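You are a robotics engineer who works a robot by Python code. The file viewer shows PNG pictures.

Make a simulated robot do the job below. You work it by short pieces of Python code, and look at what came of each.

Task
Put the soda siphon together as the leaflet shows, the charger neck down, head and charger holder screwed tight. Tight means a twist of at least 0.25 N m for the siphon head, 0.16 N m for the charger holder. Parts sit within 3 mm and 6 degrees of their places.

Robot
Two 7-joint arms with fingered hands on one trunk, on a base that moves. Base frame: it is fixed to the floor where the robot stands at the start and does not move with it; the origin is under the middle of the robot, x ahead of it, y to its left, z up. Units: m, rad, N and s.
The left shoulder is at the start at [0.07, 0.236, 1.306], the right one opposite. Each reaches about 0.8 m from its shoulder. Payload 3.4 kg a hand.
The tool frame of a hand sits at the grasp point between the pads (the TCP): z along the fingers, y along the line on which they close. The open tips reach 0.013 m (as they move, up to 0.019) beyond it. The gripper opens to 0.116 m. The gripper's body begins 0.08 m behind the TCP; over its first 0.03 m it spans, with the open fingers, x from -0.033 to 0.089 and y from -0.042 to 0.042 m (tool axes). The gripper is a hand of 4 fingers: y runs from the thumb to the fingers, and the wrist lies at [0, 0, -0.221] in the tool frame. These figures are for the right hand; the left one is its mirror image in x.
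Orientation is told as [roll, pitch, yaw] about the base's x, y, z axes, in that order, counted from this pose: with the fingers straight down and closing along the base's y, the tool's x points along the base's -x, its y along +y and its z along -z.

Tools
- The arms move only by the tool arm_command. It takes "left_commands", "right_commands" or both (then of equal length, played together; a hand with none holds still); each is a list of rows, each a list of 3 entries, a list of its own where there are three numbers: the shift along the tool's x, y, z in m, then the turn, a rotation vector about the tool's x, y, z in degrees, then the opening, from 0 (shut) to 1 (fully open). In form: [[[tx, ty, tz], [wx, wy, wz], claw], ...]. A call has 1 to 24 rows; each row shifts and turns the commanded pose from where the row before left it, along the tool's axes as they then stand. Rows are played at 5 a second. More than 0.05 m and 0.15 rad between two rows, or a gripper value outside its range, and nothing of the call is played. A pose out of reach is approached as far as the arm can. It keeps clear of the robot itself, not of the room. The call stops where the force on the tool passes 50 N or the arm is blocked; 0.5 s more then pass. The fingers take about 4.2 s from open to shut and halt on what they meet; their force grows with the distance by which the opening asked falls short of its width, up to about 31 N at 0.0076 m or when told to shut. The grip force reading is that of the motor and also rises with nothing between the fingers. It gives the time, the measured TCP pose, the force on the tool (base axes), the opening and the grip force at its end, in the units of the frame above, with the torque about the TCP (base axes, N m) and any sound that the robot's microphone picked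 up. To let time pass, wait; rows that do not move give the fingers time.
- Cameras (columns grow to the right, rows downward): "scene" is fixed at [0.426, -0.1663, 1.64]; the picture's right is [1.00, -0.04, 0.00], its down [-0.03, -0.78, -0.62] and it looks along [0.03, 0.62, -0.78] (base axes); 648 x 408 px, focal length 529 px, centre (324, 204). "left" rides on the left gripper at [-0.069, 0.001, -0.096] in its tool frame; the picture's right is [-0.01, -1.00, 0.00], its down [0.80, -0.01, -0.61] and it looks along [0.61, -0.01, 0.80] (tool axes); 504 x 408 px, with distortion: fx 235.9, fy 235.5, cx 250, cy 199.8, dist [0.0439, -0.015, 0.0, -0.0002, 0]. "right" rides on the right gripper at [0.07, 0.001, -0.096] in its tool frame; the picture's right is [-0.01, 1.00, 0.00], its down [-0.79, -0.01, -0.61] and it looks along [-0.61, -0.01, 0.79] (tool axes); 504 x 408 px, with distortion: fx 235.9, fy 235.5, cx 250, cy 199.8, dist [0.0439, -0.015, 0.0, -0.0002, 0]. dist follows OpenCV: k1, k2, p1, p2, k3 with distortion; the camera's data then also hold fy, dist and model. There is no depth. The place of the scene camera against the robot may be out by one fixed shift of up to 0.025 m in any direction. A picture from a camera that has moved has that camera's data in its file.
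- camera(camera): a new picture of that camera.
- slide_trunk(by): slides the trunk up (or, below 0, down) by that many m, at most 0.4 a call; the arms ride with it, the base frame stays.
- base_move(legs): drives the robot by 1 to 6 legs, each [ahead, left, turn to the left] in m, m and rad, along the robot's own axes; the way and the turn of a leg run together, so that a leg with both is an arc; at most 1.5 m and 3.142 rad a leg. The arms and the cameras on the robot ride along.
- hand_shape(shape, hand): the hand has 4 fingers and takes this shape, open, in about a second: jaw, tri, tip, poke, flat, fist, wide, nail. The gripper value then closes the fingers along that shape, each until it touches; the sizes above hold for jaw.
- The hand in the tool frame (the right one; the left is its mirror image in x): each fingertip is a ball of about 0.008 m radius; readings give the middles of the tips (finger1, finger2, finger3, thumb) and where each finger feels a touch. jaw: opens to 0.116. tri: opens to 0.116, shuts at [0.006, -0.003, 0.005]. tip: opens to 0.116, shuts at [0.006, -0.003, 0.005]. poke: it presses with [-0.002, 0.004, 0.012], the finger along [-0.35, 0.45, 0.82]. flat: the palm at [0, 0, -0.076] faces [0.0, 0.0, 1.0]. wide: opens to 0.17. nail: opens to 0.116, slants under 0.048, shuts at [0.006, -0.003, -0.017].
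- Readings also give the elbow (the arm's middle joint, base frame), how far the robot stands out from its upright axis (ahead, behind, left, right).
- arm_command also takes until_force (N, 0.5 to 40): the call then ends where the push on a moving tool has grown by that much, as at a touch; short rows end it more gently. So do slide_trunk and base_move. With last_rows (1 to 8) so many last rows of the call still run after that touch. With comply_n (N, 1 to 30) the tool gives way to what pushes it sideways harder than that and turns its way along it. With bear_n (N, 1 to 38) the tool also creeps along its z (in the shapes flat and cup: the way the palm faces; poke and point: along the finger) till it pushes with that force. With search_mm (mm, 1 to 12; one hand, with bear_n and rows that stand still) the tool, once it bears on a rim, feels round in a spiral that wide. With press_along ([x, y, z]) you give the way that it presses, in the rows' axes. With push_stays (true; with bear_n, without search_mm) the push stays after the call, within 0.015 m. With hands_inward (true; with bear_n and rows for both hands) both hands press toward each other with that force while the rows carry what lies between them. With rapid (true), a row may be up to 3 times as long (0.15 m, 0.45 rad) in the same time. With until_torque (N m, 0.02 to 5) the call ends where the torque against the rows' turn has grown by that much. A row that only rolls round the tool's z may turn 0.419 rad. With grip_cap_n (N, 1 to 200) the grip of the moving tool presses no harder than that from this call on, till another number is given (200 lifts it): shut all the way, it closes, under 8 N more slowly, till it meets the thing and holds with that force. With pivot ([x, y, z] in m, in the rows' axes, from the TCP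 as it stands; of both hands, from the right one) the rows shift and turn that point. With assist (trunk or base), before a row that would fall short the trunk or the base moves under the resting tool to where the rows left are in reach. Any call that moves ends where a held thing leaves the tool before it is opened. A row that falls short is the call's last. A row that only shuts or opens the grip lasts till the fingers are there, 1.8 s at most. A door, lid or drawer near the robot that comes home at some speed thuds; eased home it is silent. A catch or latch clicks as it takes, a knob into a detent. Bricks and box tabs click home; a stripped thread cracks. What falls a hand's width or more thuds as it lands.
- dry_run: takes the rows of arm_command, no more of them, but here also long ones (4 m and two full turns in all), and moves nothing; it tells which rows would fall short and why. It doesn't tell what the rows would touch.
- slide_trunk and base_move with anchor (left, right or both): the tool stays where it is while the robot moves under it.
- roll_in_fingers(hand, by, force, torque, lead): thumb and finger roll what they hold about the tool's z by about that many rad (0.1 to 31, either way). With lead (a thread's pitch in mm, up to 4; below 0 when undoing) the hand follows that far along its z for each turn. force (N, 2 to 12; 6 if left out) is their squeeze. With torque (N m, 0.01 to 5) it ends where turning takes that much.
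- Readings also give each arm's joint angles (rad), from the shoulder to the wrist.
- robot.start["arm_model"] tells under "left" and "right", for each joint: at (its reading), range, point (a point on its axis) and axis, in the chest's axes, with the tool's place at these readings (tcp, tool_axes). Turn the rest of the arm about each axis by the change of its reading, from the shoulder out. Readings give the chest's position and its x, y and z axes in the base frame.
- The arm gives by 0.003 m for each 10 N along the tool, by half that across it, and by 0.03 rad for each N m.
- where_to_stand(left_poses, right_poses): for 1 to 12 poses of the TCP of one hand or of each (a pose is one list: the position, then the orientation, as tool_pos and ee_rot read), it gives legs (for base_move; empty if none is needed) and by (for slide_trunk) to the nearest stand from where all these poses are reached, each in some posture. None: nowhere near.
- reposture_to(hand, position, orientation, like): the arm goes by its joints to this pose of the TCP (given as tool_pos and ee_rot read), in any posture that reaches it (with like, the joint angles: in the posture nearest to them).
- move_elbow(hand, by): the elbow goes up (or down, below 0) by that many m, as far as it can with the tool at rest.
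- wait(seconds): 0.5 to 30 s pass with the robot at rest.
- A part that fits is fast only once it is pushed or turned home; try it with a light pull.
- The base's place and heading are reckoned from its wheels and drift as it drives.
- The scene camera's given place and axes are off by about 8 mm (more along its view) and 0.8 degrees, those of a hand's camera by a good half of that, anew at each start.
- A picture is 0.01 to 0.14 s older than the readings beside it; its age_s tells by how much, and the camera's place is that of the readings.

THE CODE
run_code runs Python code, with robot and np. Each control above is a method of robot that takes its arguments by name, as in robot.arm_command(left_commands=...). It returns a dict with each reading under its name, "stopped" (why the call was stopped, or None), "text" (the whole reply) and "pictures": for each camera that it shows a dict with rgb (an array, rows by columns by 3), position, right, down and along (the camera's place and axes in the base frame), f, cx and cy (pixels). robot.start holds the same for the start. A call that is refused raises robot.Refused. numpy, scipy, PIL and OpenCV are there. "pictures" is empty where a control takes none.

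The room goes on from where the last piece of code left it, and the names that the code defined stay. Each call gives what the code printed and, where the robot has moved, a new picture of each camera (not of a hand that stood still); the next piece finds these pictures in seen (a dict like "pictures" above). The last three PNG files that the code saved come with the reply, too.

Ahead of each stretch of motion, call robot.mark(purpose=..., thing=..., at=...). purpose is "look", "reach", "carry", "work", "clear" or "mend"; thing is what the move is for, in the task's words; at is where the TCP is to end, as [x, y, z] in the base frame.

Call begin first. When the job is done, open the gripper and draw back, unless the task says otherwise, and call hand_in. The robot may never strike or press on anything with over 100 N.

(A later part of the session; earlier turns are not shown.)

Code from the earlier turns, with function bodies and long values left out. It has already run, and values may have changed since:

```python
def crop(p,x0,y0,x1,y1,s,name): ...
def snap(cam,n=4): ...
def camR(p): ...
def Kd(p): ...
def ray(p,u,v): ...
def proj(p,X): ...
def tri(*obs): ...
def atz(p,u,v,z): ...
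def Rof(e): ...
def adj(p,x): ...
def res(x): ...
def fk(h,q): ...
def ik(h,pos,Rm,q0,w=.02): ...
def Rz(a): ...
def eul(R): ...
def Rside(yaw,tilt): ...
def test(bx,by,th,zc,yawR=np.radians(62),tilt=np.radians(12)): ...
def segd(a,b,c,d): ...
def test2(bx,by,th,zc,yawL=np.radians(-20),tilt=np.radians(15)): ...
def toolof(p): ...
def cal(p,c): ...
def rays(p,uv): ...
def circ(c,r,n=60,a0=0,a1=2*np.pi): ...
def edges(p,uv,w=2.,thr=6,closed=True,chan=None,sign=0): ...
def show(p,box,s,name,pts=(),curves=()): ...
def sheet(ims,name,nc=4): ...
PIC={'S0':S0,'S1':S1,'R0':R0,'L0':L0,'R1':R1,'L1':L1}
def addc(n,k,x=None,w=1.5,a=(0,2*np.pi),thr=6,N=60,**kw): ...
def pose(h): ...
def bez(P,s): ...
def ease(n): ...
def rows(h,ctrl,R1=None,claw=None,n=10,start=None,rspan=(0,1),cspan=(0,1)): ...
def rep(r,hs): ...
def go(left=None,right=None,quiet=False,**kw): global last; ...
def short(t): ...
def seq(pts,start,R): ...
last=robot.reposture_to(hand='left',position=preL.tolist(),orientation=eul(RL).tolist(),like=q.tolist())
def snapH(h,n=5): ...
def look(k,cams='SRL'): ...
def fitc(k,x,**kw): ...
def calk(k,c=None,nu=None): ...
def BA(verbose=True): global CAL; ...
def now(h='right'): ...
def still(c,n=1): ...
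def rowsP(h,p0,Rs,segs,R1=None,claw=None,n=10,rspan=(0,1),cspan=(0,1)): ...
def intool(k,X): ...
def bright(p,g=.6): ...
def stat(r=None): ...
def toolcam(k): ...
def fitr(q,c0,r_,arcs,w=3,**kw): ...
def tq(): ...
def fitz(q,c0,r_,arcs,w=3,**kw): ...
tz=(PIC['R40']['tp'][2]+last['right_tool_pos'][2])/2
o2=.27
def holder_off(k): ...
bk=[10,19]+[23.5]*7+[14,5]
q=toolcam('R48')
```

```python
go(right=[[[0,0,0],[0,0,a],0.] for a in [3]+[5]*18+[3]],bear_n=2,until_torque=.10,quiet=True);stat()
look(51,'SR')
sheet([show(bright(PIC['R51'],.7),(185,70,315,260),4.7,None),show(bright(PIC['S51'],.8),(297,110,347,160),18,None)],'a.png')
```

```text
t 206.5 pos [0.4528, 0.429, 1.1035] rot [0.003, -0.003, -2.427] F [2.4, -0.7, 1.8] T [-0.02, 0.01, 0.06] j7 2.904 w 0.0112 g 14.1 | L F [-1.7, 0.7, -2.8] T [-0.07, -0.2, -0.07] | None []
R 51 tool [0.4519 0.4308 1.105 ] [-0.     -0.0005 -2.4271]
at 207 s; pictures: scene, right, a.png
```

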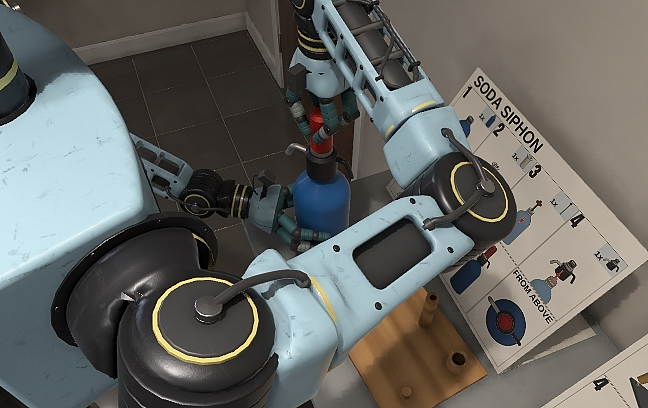

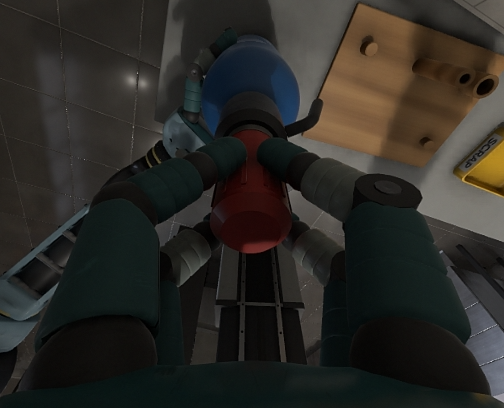

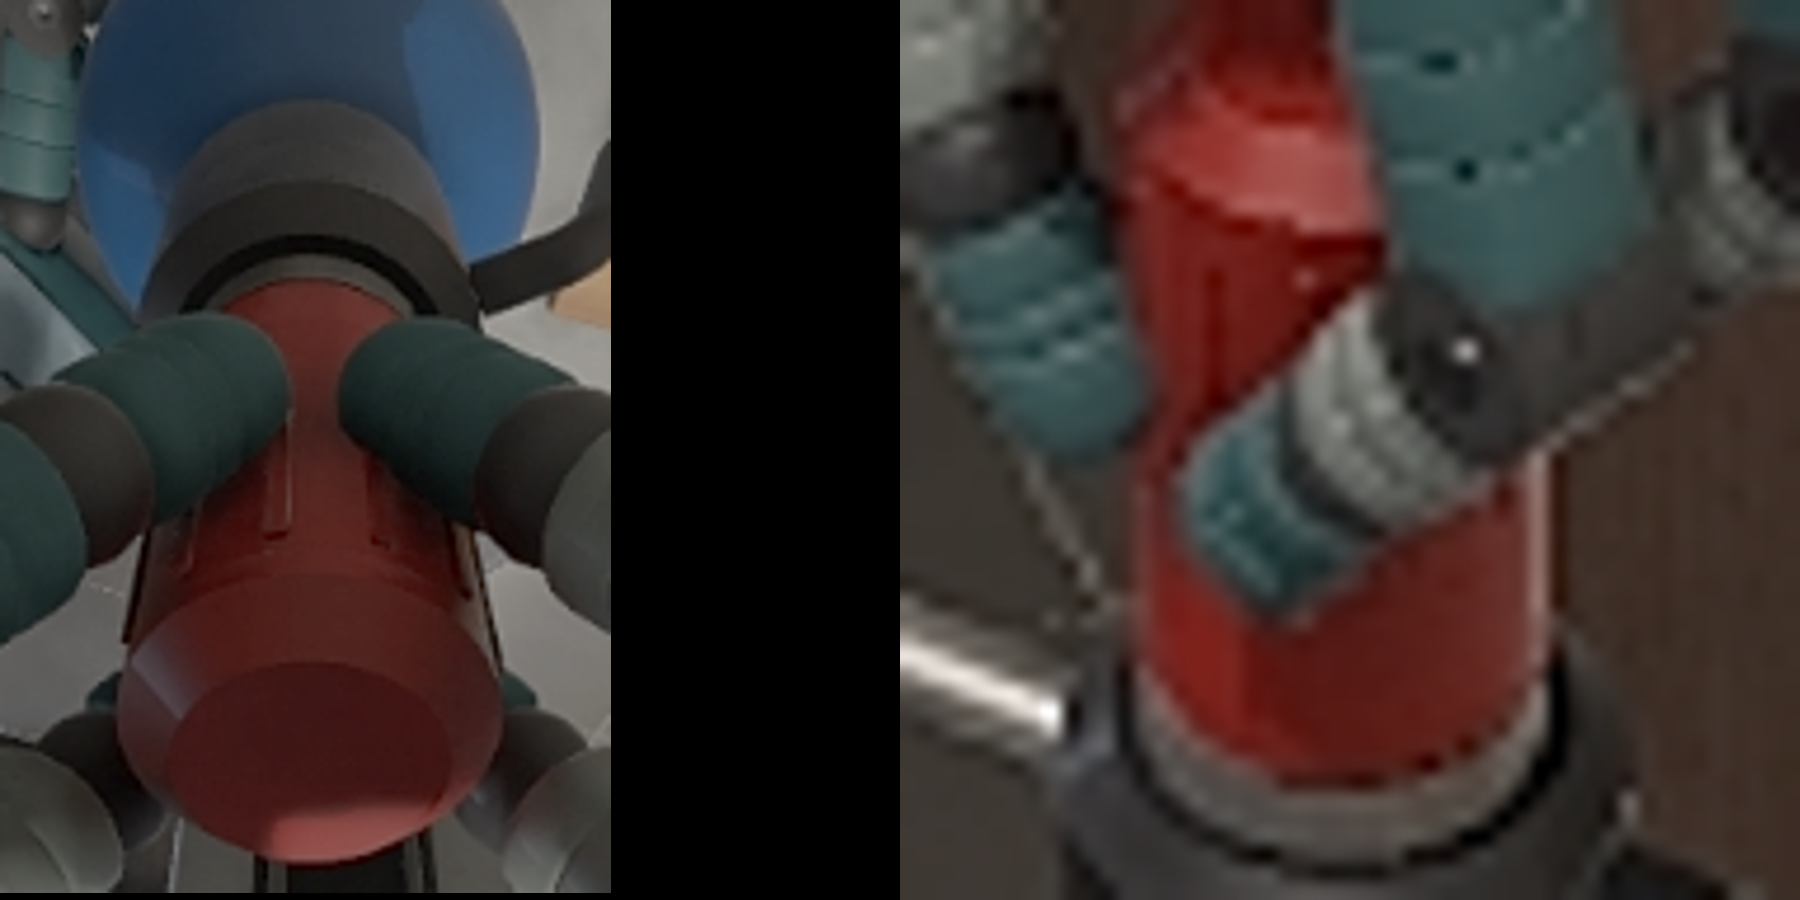

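```python
bk=[10,19]+[23.5]*11+[14,5];print(sum(bk))
go(right=still(o2)+[[[0,0,-.002/len(bk)],[0,0,-a],o2] if a<8 else [[0,0,0],[0,0,-a],o2] for a in bk],quiet=True);stat();look(52,'SR')
q=toolcam('R52');q1=toolcam('R51')
cv=[circ([0,0,z-tz+.005],r_) for z,r_ in [(.8105,.0168),(.8715,.017),(.8772,.012)]]
sheet([show(bright(x_,.7),(185,100,315,265),6,None,curves=[proj(x_,c_) for c_ in cv]) for x_ in (q1,q)],'a.png')
```

```text
306.5
t 211.0 pos [0.4522, 0.4295, 1.1026] rot [-0.001, -0.002, 2.921] F [-0.2, -0.6, 0.2] T [0.0, 0.02, 0.0] j7 -2.4 w 0.0321 g 0.0 | L F [0.0, -0.6, -3.1] T [-0.06, -0.12, -0.02] | None []
R 52 tool [0.4528 0.4296 1.1034] [-0.0026  0.0005  2.923 ]
at 211 s; pictures: scene, right, a.png
```

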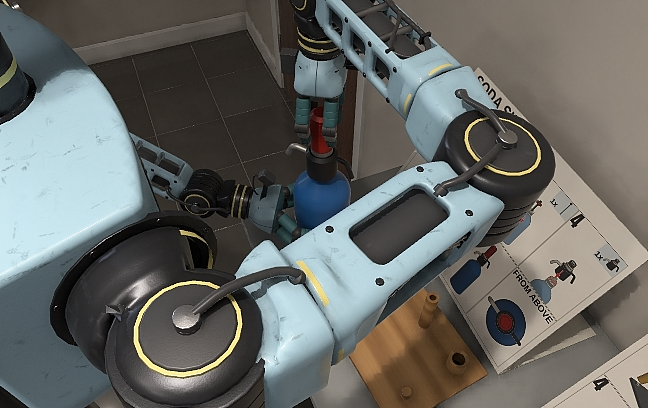

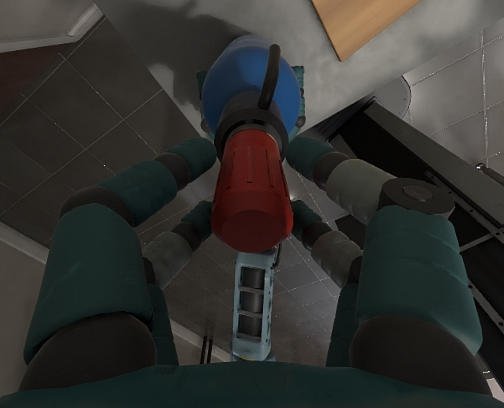

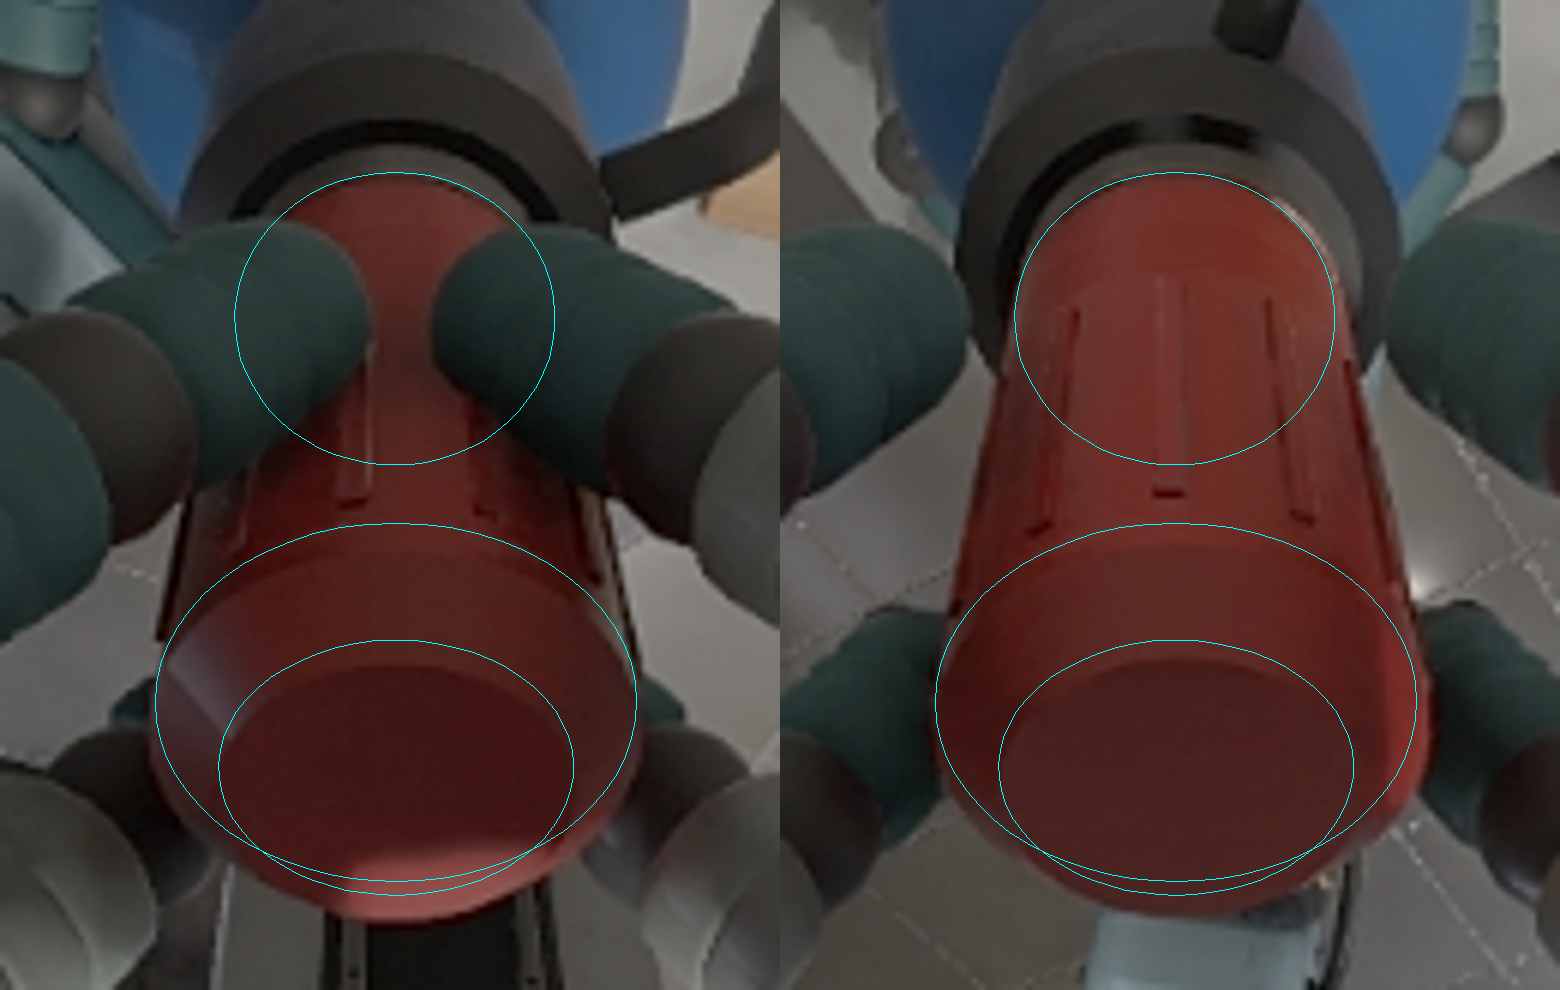

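```python
go(right=still(0.,2),grip_cap_n=14,quiet=True);stat();print(last.get('right_touch'))
look(53,'R')
for i in range(2):
    go(right=[[[0,0,0],[0,0,a],0.] for a in [3]+[6]*23],bear_n=2,until_torque=.10,quiet=True);stat()
    if last['stopped'] or tq()>.10: break
look(54,'SR')
sheet([show(bright(PIC['R53'],.7),(185,70,315,260),3.6,None),show(bright(PIC['R54'],.7),(185,70,315,260),3.6,None),show(bright(PIC['S54'],.8),(297,110,347,160),13,None)],'a.png')
```

```text
t 213.0 pos [0.4522, 0.43, 1.103] rot [0.0, 0.001, 2.916] F [0.19, -0.07, 0.22] T [-0.02, -0.02, 0.02] j7 -2.395 w 0.0125 g 12.1 | L F [-0.7, -0.49, -3.05] T [-0.08, -0.12, -0.02] | None []
[[0.0143, 0.0096, 0.0034], [-0.0139, 0.0086, 0.0041], [-0.0154, -0.0072, 0.0041], [0.0152, -0.0108, 0.0041]]
R 53 tool [0.4527 0.4303 1.1027] [-0.0007  0.002   2.9171]
t 218.5 pos [0.4518, 0.4297, 1.1012] rot [0.0, -0.003, 0.459] F [1.7, 1.3, 1.8] T [0.03, -0.01, 0.03] j7 0.049 w 0.0108 g 14.2 | L F [-0.2, -1.1, -1.5] T [-0.03, -0.16, -0.02] | None []
clock: 221.7
right_tool_pos: [0.4524, 0.4292, 1.1007]
right_ee_rot: [0.001, -0.006, -0.74]
right_ft_force: [0.0, 0.7, 0.0]
right_wrist_torque: [0.03, -0.01, -0.06]
right_grip_width: 0.0108
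right_grip_force: 13.6
right_shape: jaw
right_fingertips: [[0.0192, 0.0104, 0.0041], [-0.0184, 0.0086, 0.0032], [-0.0187, -0.0107, 0.0042], [0.0197, -0.0101, 0.0029]]
right_touch: [[0.0151, 0.0069, 0.0039], [-0.0144, 0.0072, 0.0028], [-0.0148, -0.0081, 0.0033], [0.0155, -0.0081, 0.0025]]
right_joint angles: [1.302, 0.079, -1.255, 1.581, 1.288, -1.861, 1.23]
right_elbow: [0.5607, 0.1556, 1.2431]
right joints allow a turn about the tool's z of: [1.745, -4.189]
chest position: [0.1574, 0.1408, 1.309]
stopped in row 14 (right hand): the torque grew by the amount asked; the commanded pose is now the measured one
t 221.7 pos [0.4524, 0.4292, 1.1007] rot [0.001, -0.006, -0.74] F [0.0, 0.7, 0.0] T [0.03, -0.01, -0.06] j7 1.23 w 0.0108 g 13.6 | L F [-0.2, 0.1, -4.7] T [-0.01, -0.16, 0.13] | stopped in row 14 (right hand): the torque grew by the amount asked; the commanded pose is now the measured one []
R 54 tool [0.4529 0.4282 1.1011] [ 0.0013 -0.0013 -0.7389]
at 222 s; pictures: scene, right, a.png
```

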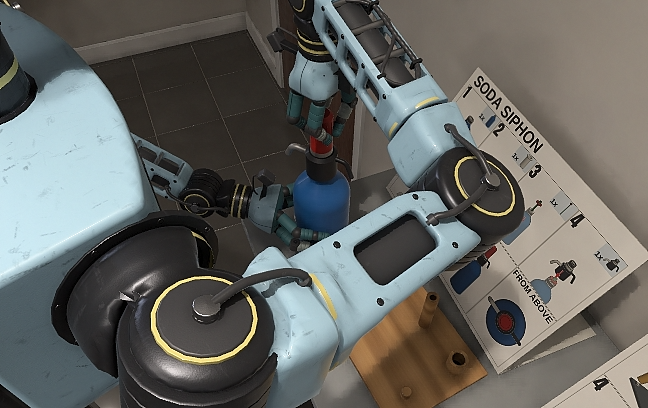

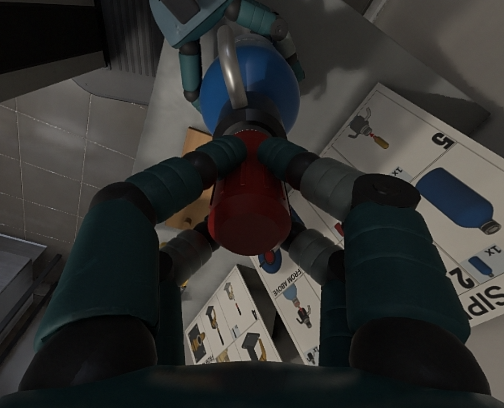

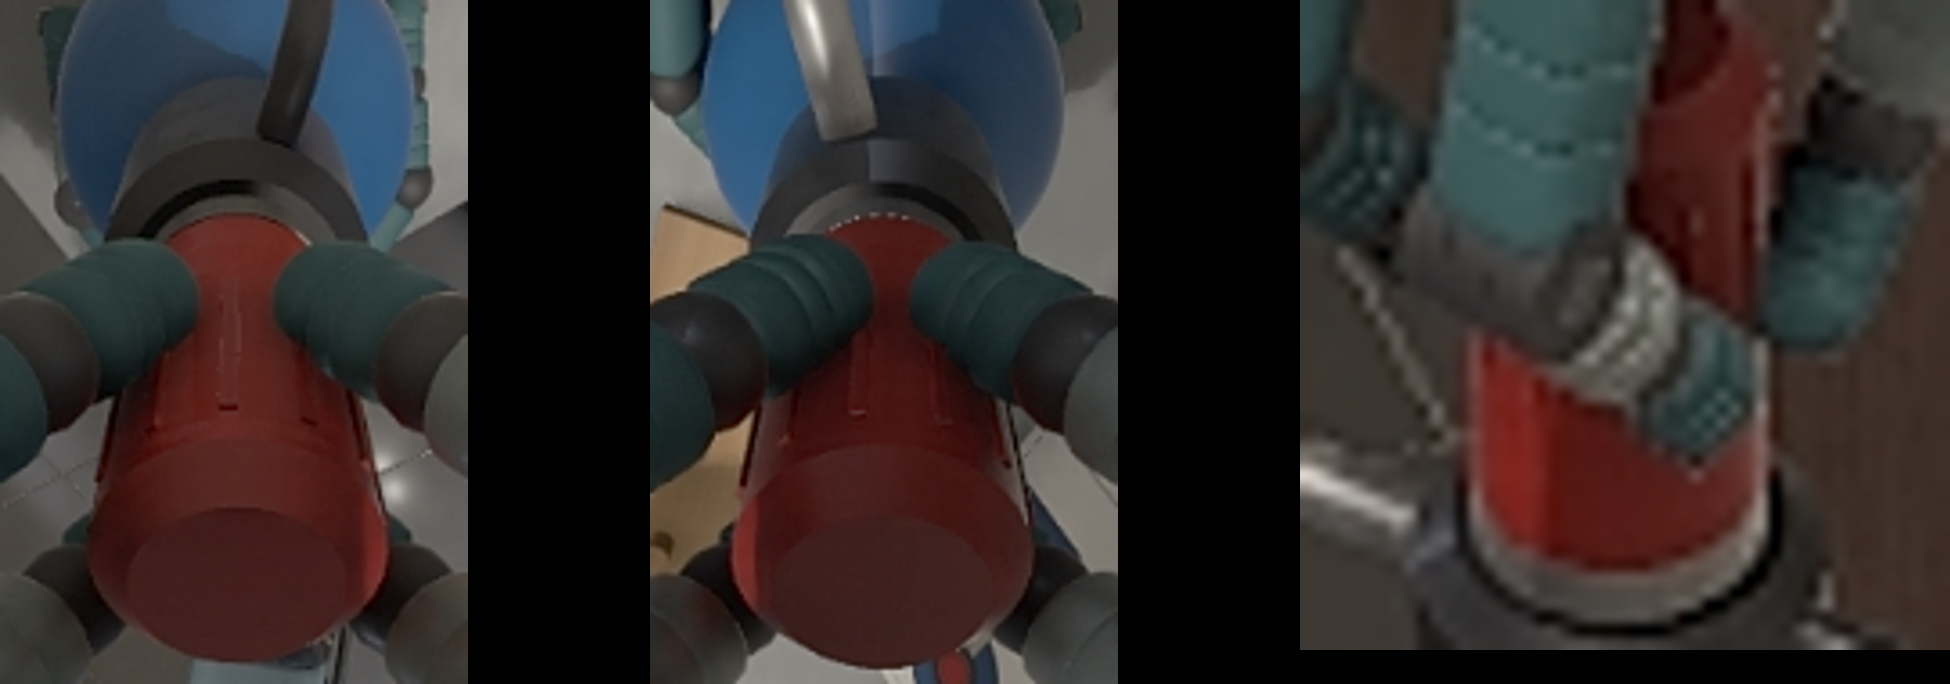

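```python
for i,a in enumerate([3.,2,2,2,2,2]):
    go(right=[[[0,0,0],[0,0,a],0.]],grip_cap_n=16,quiet=True);stat();print(tq())
    if tq()>.235: break
look(55,'SR')
sheet([show(bright(PIC['R54'],.7),(185,20,315,260),3.6,None),show(bright(PIC['R55'],.7),(185,20,315,260),3.6,None)],'a.png')
```

```text
t 222.4 pos [0.4525, 0.43, 1.0993] rot [0.003, -0.005, -0.777] F [1.2, -0.1, 0.7] T [0.04, -0.02, 0.06] j7 1.274 w 0.0109 g 15.9 | L F [0.4, 0.9, -7.0] T [-0.04, -0.22, -0.07] | None []
0.065
t 223.2 pos [0.4522, 0.4301, 1.0994] rot [0.006, 0.0, -0.812] F [1.0, -0.3, -0.1] T [-0.04, 0.02, 0.21] j7 1.318 w 0.0109 g 15.7 | L F [-1.3, -0.1, -7.4] T [-0.04, -0.17, -0.21] | None []
0.21
t 224.0 pos [0.4522, 0.4299, 1.0995] rot [0.004, -0.002, -0.844] F [-0.8, 0.7, 0.4] T [-0.01, -0.03, 0.24] j7 1.354 w 0.0109 g 16.2 | L F [-0.9, -0.8, -7.7] T [0.05, -0.19, -0.25] | None []
0.245
R 55 tool [0.4521 0.4282 1.1005] [ 0.0027  0.0007 -0.8427]
at 224 s; pictures: scene, right, a.png
```

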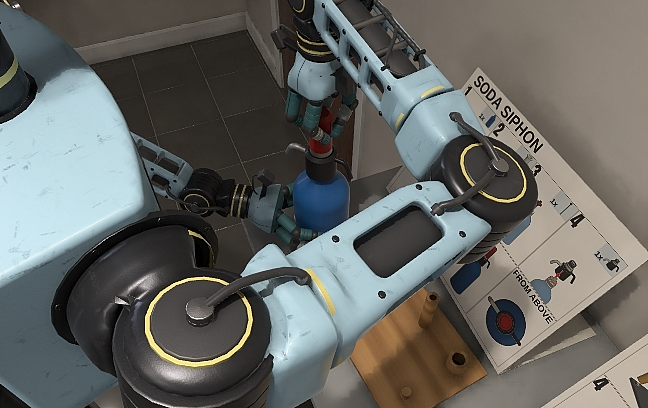

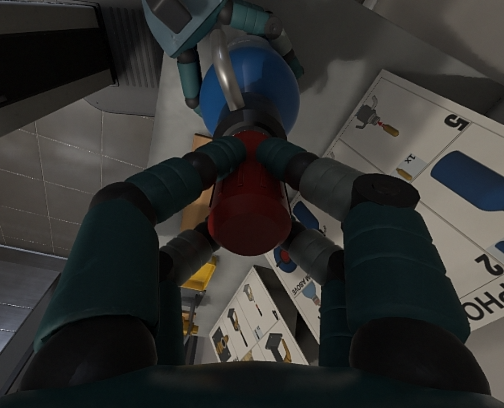

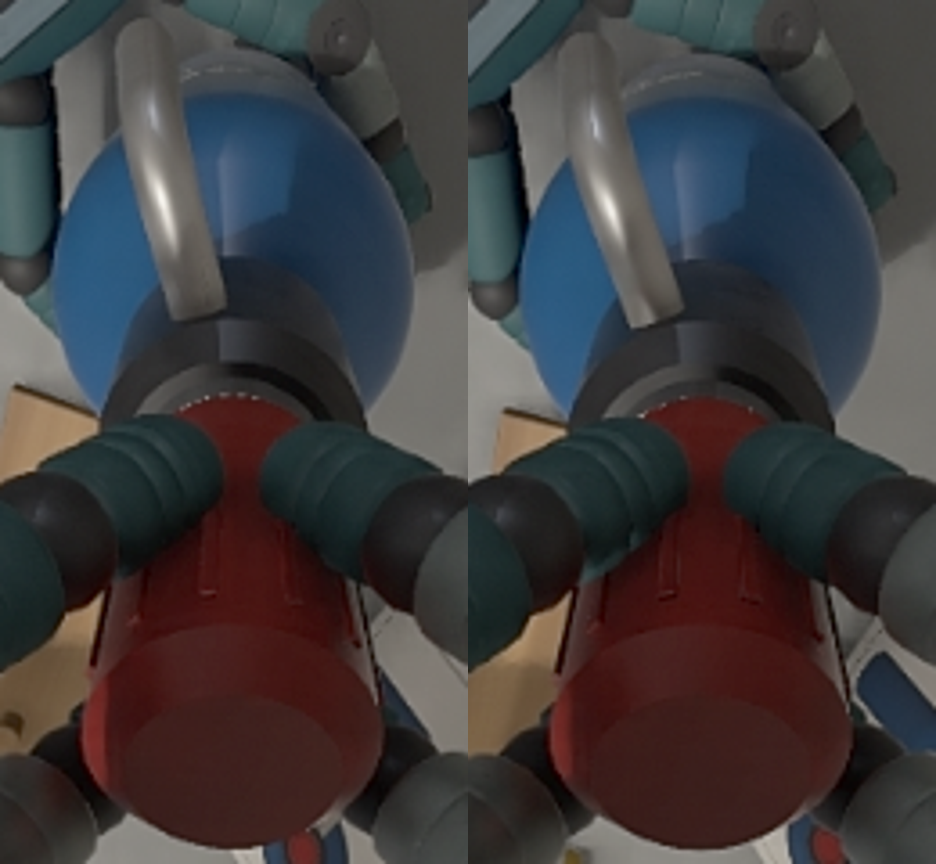

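```python
p,R=pose('right');tgt=np.array([.50,.26,1.19])
robot.mark(purpose='clear',thing='charger holder',at=tgt.tolist())
go(right=still(.4),quiet=True);stat()
rr=rowsP('right',p,R,[[p+[0,0,.05]],[p+[0,0,.10],tgt]],None,1.,n=14,cspan=(0,1))
pl,Rl=pose('left');lr=rows('left',[pl+[0,0,-.0008]],n=2)+still(.7,12)
t=short(robot.dry_run(left_commands=lr,right_commands=rr)['text']);print(t)
go(lr,rr,quiet=True);stat();look(56)
show(bright(PIC['S56'],.8),(240,90,400,280),5,'a.png');
```

```text
t 225.5 pos [0.4521, 0.4299, 1.0997] rot [0.003, 0.002, -0.852] F [0.28, 0.36, -0.43] T [0.01, 0.02, 0.02] j7 1.361 w 0.0462 g 0.1 | L F [-0.28, -0.24, -7.48] T [-0.01, -0.09, -0.02] | None []
['every row is in reach']
t 228.8 pos [0.4986, 0.2579, 1.1922] rot [0.005, 0.002, -0.851] F [-0.4, 0.1, -0.2] T [-0.01, 0.01, -0.01] j7 1.403 w 0.1161 g 0.1 | L F [-0.1, 1.4, -3.8] T [-0.02, -0.09, 0.03] | None []
R 56 tool [0.4985 0.2577 1.1917] [ 0.0059  0.0007 -0.8484]
L 56 tool [0.4584 0.4276 0.8845] [ 0.0175 -1.3993 -0.1951]
at 229 s; pictures: scene, right, a.png
```

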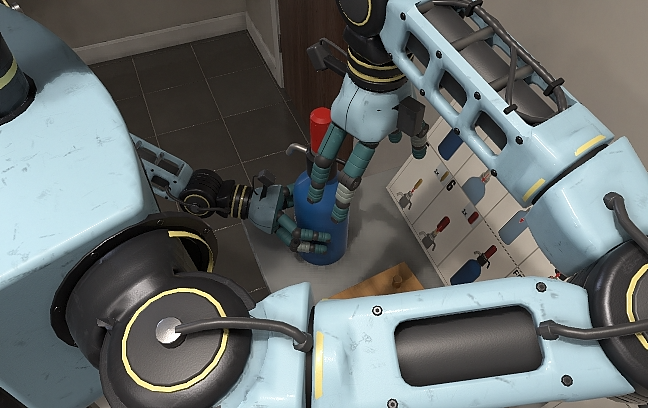

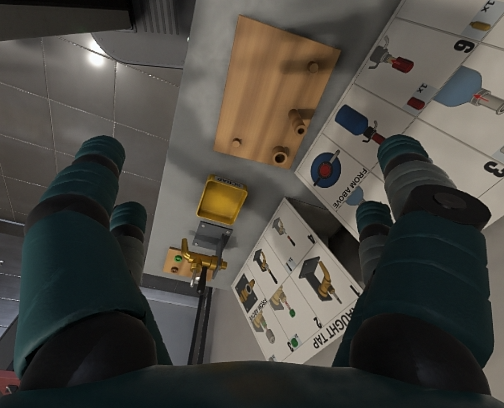

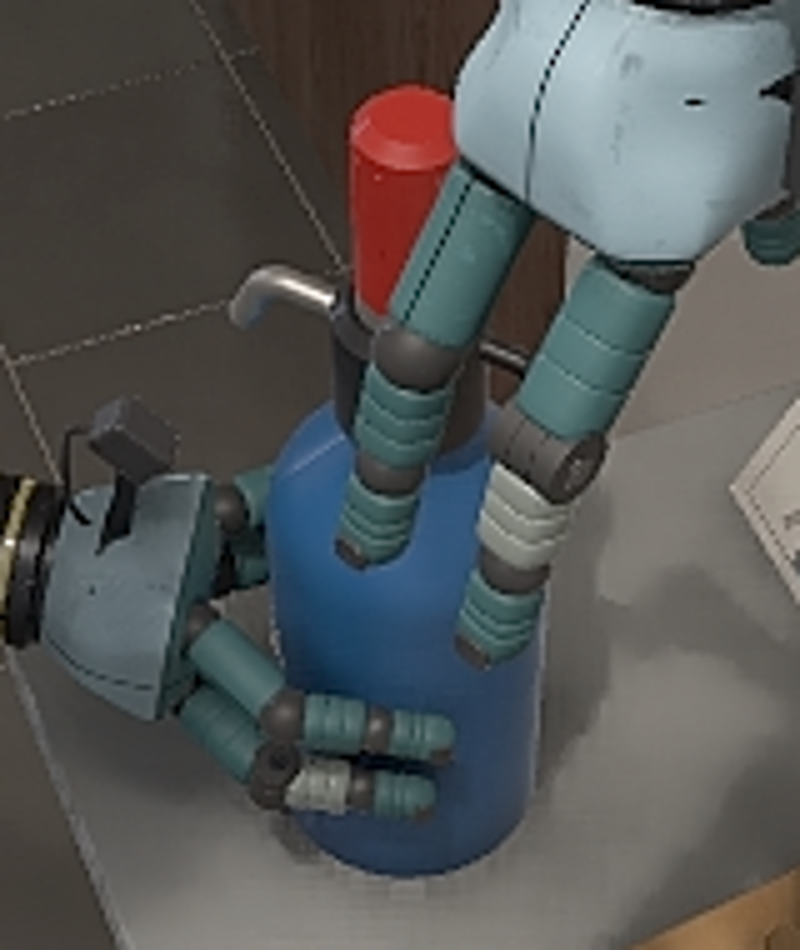

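```python
pl,Rl=pose('left');tgt=pl-.125*Rl[:,2]
robot.mark(purpose='clear',thing='soda siphon bottle',at=tgt.tolist())
go(left=still(.86)+still(1.));
lr=rows('left',[tgt],n=10,start=(pl,Rl))
t=short(robot.dry_run(left_commands=lr)['text']);print(t)
if t==['every row is in reach'] and last['left_grip_width']>.11:
    go(left=lr)
look(57)
sheet([show(bright(PIC['S57'],.8),(240,90,400,280),4.5,None),show(PIC['L57'],(0,0,504,408),1.9,None)],'a.png')
```

```text
clock: 230.3
left_tool_pos: [0.4583, 0.4259, 0.8827]
left_ee_rot: [0.009, -1.397, -0.188]
left_ft_force: [0.1, 0.7, -0.3]
left_mean force: [-0.54, 0.36, -0.95]
left_wrist_torque: [0.03, -0.01, -0.01]
left_grip_width: 0.1151
left_grip_force: 0.1
left_shape: jaw
left_fingertips: [[-0.0192, 0.0656, 0.0056], [0.0189, 0.066, 0.0046], [0.0195, -0.0657, 0.0048], [-0.0191, -0.0663, 0.0047]]
left_joint angles: [0.082, 0.737, -1.059, 1.639, -2.389, -0.354, -1.817]
left_elbow: [-0.0012, 0.517, 1.0931]
left joints allow a turn about the tool's z of: [1.571, -5.061]
chest position: [0.1566, 0.1386, 1.3093]
['every row is in reach']
clock: 232.8
left_tool_pos: [0.3378, 0.4478, 0.9021]
left_ee_rot: [0.007, -1.399, -0.186]
left_ft_force: [0.6, 0.3, 0.0]
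left_wrist_torque: [0.0, -0.03, -0.02]
left_grip_width: 0.1152
left_grip_force: 0.1
left_shape: jaw
left_fingertips: [[-0.0192, 0.0656, 0.0056], [0.0189, 0.066, 0.0046], [0.0195, -0.0657, 0.0048], [-0.0186, -0.0657, 0.0044]]
left_joint angles: [-0.162, 1.101, -1.025, 1.868, -2.353, -0.585, -1.831]
left_elbow: [-0.0768, 0.5483, 1.1628]
left joints allow a turn about the tool's z of: [1.396, -5.061]
chest position: [0.1563, 0.1384, 1.31]
R 57 tool [0.4982 0.2578 1.1919] [ 0.0049 -0.0002 -0.8492]
L 57 tool [0.3392 0.4503 0.9039] [ 0.0059 -1.3984 -0.1848]
at 233 s; pictures: scene, left, a.png
```

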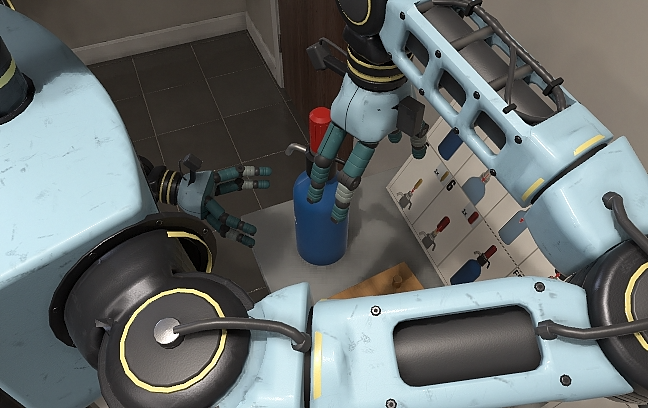

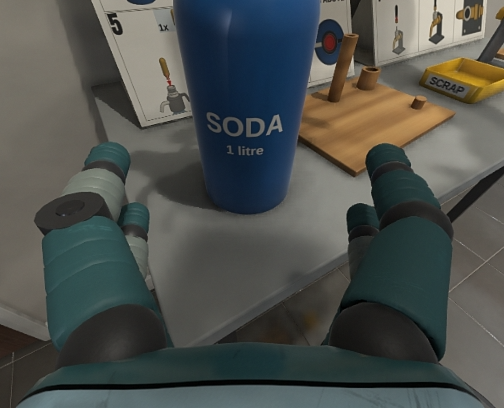

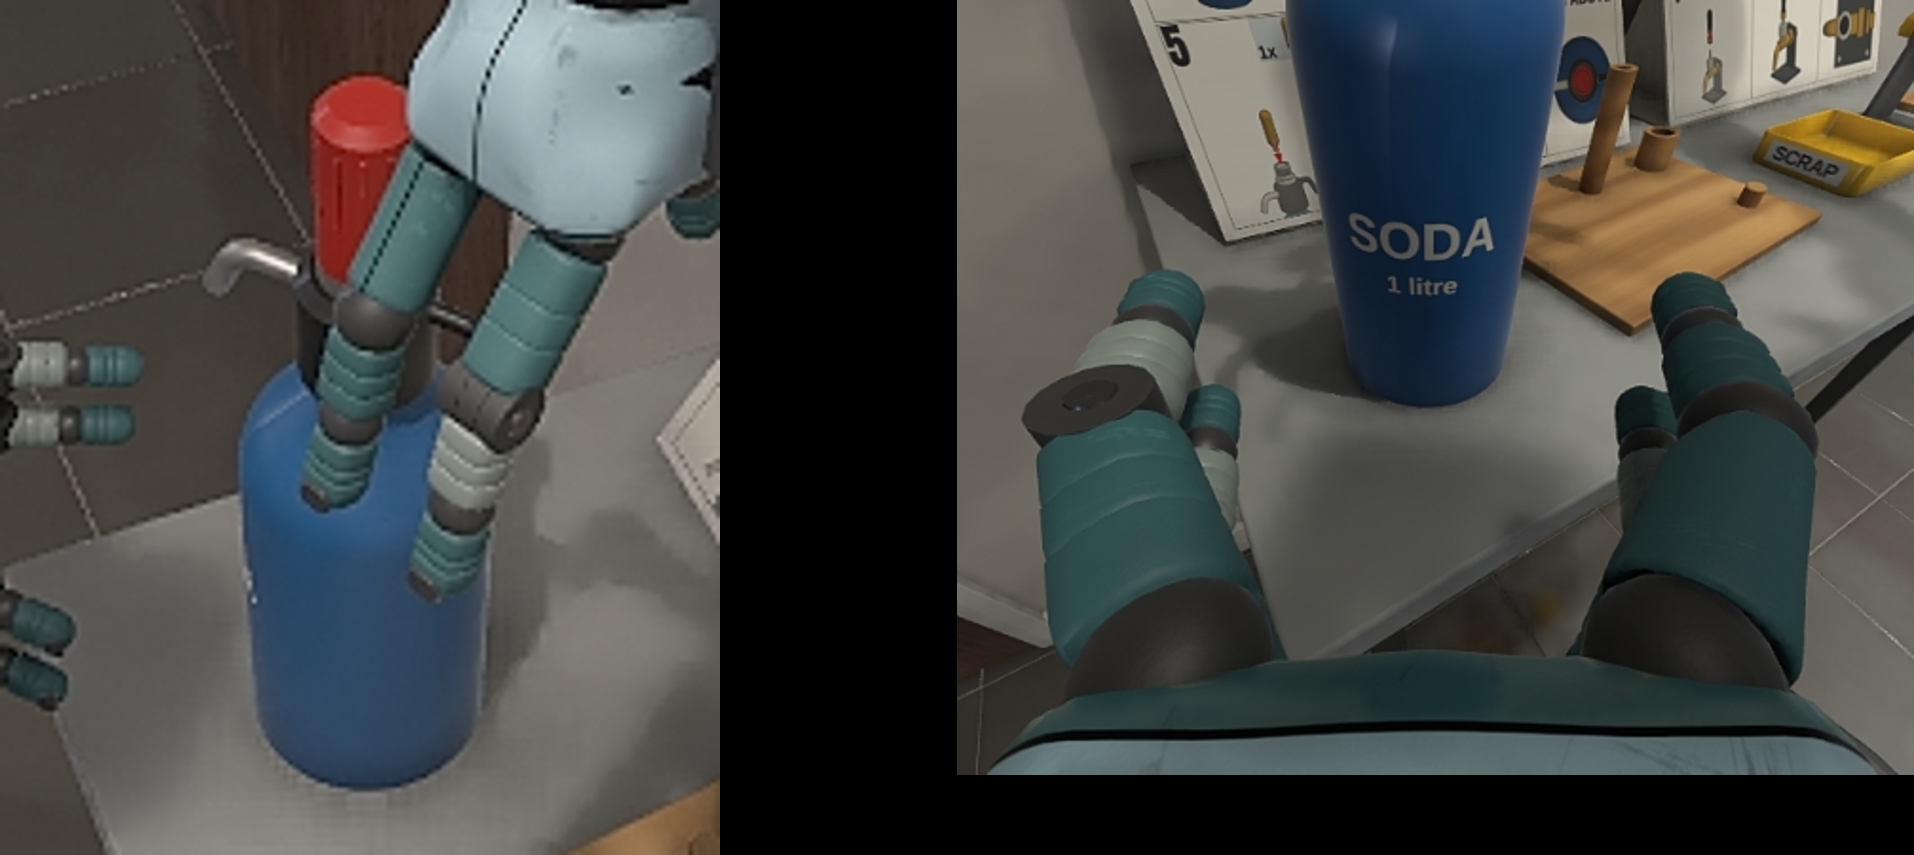

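Request:
hand_in()

```text
Handed in.
```

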